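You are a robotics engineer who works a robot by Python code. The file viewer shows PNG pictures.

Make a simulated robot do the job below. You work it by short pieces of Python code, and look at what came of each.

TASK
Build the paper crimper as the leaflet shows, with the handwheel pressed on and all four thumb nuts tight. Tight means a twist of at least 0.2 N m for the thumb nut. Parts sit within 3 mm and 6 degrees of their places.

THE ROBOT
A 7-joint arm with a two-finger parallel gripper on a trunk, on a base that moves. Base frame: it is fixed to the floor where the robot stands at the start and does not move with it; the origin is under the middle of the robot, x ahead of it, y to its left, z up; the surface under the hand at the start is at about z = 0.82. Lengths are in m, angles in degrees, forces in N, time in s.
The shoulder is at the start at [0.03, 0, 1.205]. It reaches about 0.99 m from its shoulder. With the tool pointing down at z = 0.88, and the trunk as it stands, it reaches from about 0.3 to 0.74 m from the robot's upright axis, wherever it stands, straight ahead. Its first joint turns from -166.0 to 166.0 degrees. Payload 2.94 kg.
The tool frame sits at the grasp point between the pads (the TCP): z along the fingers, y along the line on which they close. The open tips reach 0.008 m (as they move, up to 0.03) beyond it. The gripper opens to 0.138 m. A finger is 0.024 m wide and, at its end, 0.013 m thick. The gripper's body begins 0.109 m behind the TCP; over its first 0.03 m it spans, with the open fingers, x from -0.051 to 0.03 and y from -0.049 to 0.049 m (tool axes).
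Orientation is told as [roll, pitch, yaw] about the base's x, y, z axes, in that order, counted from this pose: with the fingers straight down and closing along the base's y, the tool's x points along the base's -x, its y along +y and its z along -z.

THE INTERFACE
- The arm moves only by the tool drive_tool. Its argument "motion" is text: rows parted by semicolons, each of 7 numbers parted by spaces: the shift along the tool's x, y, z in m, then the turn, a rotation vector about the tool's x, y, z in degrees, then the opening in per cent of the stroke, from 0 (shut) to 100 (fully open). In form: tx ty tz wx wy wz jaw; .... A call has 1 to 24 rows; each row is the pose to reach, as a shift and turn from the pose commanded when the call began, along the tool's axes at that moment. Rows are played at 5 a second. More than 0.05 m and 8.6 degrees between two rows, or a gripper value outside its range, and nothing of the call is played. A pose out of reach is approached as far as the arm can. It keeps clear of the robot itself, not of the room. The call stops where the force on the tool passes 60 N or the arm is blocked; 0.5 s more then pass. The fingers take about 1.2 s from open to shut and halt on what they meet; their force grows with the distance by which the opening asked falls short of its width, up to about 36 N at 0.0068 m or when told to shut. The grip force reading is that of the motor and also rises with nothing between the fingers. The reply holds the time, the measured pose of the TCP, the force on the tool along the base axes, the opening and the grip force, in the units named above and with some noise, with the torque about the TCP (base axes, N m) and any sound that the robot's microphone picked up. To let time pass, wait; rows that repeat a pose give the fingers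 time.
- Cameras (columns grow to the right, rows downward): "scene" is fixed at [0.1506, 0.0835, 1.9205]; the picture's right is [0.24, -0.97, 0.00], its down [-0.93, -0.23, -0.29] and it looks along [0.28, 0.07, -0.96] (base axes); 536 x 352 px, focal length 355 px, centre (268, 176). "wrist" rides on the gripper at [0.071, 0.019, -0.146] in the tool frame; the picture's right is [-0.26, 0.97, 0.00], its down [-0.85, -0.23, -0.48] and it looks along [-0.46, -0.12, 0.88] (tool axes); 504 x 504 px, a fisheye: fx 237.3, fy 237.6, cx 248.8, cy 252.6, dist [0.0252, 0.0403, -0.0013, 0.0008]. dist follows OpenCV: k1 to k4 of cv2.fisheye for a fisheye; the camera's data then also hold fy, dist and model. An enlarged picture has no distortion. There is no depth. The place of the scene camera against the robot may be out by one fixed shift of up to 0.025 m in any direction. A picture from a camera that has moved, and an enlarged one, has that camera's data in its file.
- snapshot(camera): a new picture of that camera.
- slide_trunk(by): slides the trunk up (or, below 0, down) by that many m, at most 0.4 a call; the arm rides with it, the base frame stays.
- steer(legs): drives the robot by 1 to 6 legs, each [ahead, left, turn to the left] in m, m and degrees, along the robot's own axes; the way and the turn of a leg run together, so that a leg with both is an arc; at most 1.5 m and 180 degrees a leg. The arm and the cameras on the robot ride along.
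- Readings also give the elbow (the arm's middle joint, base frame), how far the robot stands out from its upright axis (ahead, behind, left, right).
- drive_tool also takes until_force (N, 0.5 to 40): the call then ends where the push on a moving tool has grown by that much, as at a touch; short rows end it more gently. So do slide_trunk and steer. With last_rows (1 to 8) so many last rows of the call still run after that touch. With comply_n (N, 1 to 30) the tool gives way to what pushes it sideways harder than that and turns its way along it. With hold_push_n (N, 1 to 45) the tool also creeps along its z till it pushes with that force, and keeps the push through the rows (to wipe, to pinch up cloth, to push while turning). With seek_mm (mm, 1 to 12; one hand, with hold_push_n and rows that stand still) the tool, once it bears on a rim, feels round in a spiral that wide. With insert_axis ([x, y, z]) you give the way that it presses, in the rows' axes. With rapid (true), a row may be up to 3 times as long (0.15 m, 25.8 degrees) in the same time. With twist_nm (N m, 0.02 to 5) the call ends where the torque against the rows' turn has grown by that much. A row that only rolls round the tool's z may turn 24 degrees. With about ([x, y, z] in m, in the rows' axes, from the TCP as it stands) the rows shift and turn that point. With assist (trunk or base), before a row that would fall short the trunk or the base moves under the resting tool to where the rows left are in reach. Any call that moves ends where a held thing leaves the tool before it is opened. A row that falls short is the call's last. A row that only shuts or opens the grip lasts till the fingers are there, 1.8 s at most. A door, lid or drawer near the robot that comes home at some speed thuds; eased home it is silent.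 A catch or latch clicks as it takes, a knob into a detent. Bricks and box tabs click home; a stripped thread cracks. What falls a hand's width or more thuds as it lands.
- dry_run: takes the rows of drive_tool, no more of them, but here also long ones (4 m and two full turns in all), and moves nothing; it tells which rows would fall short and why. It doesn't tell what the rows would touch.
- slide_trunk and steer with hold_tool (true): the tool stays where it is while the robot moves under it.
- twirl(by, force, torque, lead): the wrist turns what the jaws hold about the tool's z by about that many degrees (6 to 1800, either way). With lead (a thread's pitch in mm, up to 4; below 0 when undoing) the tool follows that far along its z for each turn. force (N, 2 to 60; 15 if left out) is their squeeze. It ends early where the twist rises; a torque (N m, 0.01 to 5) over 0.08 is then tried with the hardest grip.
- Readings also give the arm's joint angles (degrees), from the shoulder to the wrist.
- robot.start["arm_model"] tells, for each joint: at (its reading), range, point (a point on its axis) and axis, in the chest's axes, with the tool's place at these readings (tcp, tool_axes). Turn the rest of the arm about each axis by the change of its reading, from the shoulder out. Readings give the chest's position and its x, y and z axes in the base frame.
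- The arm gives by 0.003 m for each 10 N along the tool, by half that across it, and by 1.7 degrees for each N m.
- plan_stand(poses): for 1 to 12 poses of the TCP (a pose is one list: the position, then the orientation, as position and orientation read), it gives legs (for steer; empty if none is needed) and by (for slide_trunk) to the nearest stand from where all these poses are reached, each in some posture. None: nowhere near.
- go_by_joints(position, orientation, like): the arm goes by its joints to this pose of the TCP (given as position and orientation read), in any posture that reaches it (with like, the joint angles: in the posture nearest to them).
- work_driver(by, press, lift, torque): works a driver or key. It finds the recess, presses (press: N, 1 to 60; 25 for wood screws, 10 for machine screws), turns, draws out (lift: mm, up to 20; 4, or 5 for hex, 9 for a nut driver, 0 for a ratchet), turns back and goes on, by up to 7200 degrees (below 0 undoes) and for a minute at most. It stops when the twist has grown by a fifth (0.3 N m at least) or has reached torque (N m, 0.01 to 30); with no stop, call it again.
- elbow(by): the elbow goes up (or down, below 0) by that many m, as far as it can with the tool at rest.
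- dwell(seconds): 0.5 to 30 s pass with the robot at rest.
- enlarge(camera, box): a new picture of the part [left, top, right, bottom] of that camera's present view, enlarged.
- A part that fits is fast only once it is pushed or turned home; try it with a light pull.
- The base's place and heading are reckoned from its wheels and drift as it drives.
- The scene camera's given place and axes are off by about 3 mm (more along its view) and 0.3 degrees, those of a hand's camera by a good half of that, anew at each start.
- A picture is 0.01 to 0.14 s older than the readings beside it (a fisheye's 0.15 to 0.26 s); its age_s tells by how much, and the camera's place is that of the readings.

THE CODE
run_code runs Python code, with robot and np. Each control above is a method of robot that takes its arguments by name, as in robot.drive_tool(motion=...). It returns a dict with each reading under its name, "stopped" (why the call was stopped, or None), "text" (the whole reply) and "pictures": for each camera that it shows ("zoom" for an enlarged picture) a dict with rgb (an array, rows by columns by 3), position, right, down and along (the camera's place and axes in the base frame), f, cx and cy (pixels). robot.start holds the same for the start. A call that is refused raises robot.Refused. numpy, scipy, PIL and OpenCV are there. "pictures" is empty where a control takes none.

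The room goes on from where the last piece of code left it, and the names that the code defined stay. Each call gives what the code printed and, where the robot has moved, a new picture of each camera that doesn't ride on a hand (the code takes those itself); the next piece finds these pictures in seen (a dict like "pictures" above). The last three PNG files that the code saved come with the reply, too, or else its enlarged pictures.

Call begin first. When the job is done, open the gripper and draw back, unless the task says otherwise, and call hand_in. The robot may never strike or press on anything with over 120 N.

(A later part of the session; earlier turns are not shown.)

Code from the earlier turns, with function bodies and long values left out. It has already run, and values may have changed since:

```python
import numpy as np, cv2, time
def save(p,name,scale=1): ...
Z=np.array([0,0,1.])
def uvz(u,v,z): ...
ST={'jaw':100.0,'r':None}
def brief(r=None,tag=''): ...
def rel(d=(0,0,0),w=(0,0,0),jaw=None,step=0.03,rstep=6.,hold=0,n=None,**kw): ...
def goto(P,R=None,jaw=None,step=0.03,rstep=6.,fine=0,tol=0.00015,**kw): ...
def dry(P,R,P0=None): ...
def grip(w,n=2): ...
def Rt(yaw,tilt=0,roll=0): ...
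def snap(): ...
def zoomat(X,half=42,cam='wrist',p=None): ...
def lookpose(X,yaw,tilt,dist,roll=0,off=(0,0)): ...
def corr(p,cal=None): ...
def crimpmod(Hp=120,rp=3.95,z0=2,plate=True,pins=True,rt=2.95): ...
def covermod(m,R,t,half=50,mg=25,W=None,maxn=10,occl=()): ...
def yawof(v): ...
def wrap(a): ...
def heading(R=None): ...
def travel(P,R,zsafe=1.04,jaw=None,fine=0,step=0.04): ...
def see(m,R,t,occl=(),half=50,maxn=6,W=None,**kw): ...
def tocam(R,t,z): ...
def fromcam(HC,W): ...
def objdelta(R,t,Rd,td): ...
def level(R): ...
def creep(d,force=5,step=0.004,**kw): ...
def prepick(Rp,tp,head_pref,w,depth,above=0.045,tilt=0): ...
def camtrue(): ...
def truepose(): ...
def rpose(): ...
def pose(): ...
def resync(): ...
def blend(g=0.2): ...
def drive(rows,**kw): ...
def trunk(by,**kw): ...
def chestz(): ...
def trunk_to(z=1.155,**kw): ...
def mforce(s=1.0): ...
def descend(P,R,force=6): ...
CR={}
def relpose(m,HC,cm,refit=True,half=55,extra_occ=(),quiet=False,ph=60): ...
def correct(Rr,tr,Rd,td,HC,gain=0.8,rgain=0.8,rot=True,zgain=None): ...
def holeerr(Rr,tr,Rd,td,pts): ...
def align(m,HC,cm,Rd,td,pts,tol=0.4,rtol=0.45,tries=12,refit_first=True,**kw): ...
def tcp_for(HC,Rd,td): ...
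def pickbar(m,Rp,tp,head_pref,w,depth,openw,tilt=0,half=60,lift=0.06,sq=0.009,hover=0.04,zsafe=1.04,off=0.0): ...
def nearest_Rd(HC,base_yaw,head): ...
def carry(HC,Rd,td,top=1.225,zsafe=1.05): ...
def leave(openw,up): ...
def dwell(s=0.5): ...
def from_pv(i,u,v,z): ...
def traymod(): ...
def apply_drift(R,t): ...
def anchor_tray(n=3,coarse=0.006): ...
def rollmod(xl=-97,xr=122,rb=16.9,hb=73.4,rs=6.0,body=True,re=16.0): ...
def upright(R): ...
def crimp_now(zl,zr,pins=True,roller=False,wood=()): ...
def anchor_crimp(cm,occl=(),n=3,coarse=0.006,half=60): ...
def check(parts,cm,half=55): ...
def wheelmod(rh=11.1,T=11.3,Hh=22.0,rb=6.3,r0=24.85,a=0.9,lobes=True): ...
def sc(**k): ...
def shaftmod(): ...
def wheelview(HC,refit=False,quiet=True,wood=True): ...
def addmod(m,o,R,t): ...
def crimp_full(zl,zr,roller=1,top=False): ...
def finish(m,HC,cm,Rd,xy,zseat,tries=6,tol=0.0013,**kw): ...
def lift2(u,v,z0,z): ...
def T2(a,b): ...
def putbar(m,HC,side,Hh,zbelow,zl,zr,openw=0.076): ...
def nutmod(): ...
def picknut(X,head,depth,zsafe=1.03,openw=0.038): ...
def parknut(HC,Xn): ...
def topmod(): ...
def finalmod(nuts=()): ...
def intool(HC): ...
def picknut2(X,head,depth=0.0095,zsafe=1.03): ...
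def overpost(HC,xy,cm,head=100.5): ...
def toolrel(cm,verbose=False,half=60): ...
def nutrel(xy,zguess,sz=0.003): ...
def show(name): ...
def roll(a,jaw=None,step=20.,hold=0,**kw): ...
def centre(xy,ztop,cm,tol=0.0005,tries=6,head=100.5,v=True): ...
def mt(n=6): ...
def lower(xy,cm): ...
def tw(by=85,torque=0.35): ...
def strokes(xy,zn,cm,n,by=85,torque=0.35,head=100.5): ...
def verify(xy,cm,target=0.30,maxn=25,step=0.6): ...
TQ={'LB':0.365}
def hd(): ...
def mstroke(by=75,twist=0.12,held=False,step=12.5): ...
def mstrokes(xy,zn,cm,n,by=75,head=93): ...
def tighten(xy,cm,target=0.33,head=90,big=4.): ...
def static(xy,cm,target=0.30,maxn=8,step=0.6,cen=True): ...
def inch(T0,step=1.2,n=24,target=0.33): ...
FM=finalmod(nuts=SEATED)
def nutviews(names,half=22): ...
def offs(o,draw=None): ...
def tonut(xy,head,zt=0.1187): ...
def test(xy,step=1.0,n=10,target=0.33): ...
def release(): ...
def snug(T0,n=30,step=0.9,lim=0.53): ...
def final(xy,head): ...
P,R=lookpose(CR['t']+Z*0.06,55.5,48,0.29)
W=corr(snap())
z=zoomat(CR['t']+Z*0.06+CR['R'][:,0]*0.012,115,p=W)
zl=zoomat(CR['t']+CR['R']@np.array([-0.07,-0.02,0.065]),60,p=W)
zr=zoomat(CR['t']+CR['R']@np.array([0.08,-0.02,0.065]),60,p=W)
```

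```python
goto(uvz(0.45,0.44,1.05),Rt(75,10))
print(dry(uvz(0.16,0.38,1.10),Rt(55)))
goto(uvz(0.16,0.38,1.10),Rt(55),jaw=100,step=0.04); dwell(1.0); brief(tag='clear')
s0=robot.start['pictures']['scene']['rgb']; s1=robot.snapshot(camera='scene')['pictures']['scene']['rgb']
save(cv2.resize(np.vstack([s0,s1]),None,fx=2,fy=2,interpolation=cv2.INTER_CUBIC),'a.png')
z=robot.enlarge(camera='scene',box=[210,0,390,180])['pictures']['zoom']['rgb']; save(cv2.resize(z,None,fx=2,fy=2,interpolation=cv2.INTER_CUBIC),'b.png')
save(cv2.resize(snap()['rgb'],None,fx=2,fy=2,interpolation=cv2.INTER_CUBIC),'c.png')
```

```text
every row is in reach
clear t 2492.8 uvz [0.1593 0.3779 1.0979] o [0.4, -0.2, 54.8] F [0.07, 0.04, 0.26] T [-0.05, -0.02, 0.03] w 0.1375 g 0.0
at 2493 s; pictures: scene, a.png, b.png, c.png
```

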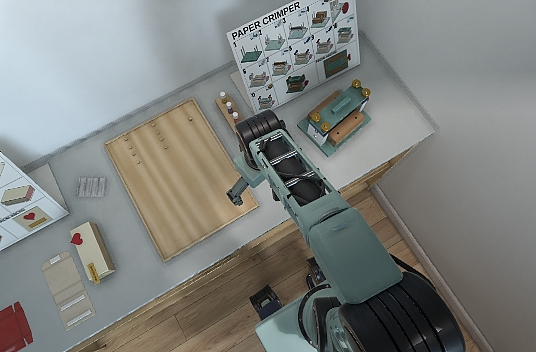

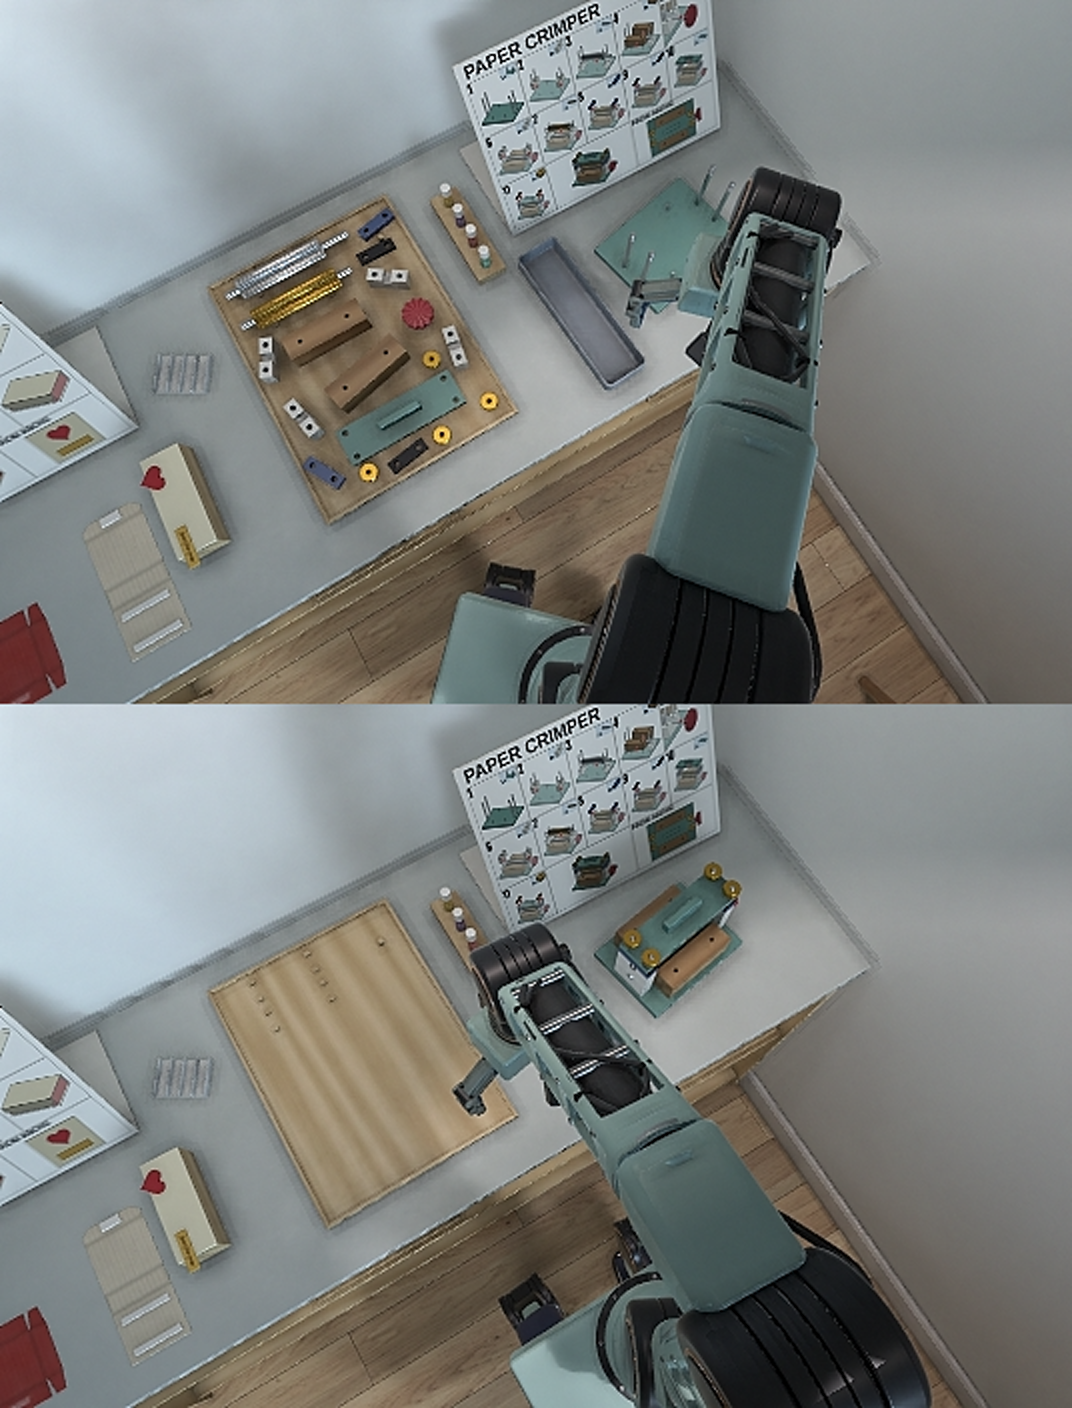

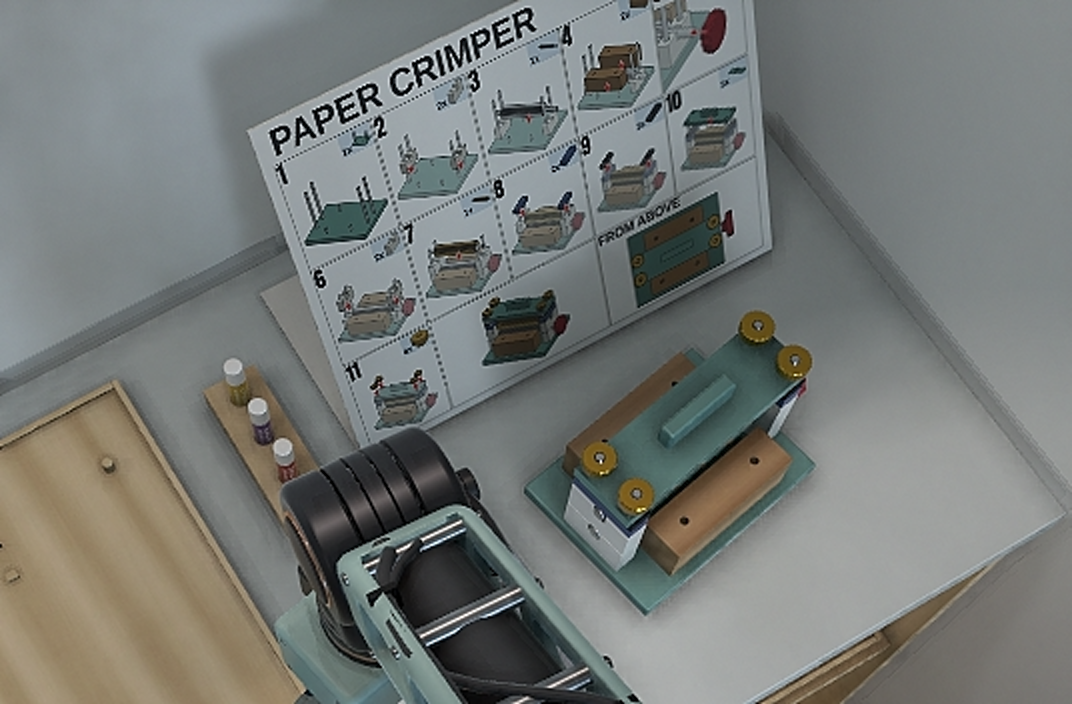

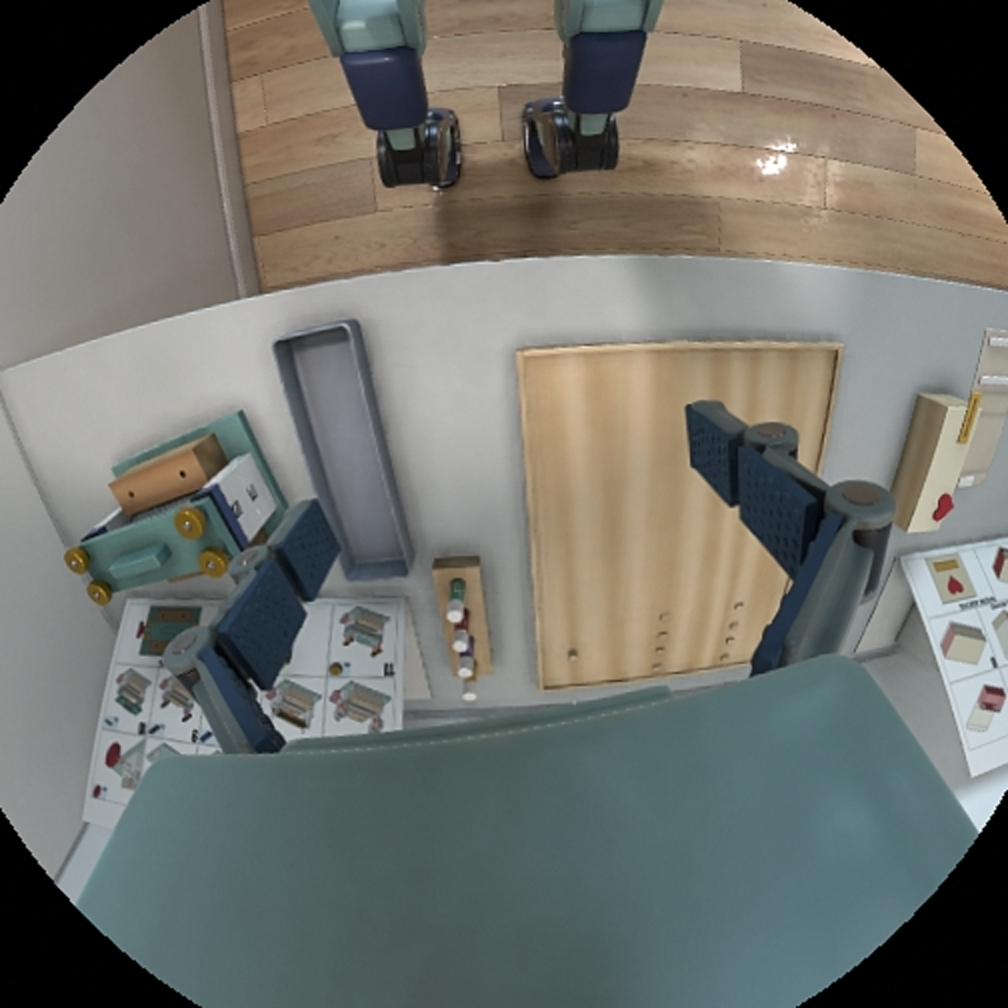

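Request:
hand_in()

```text
Handed in.
```

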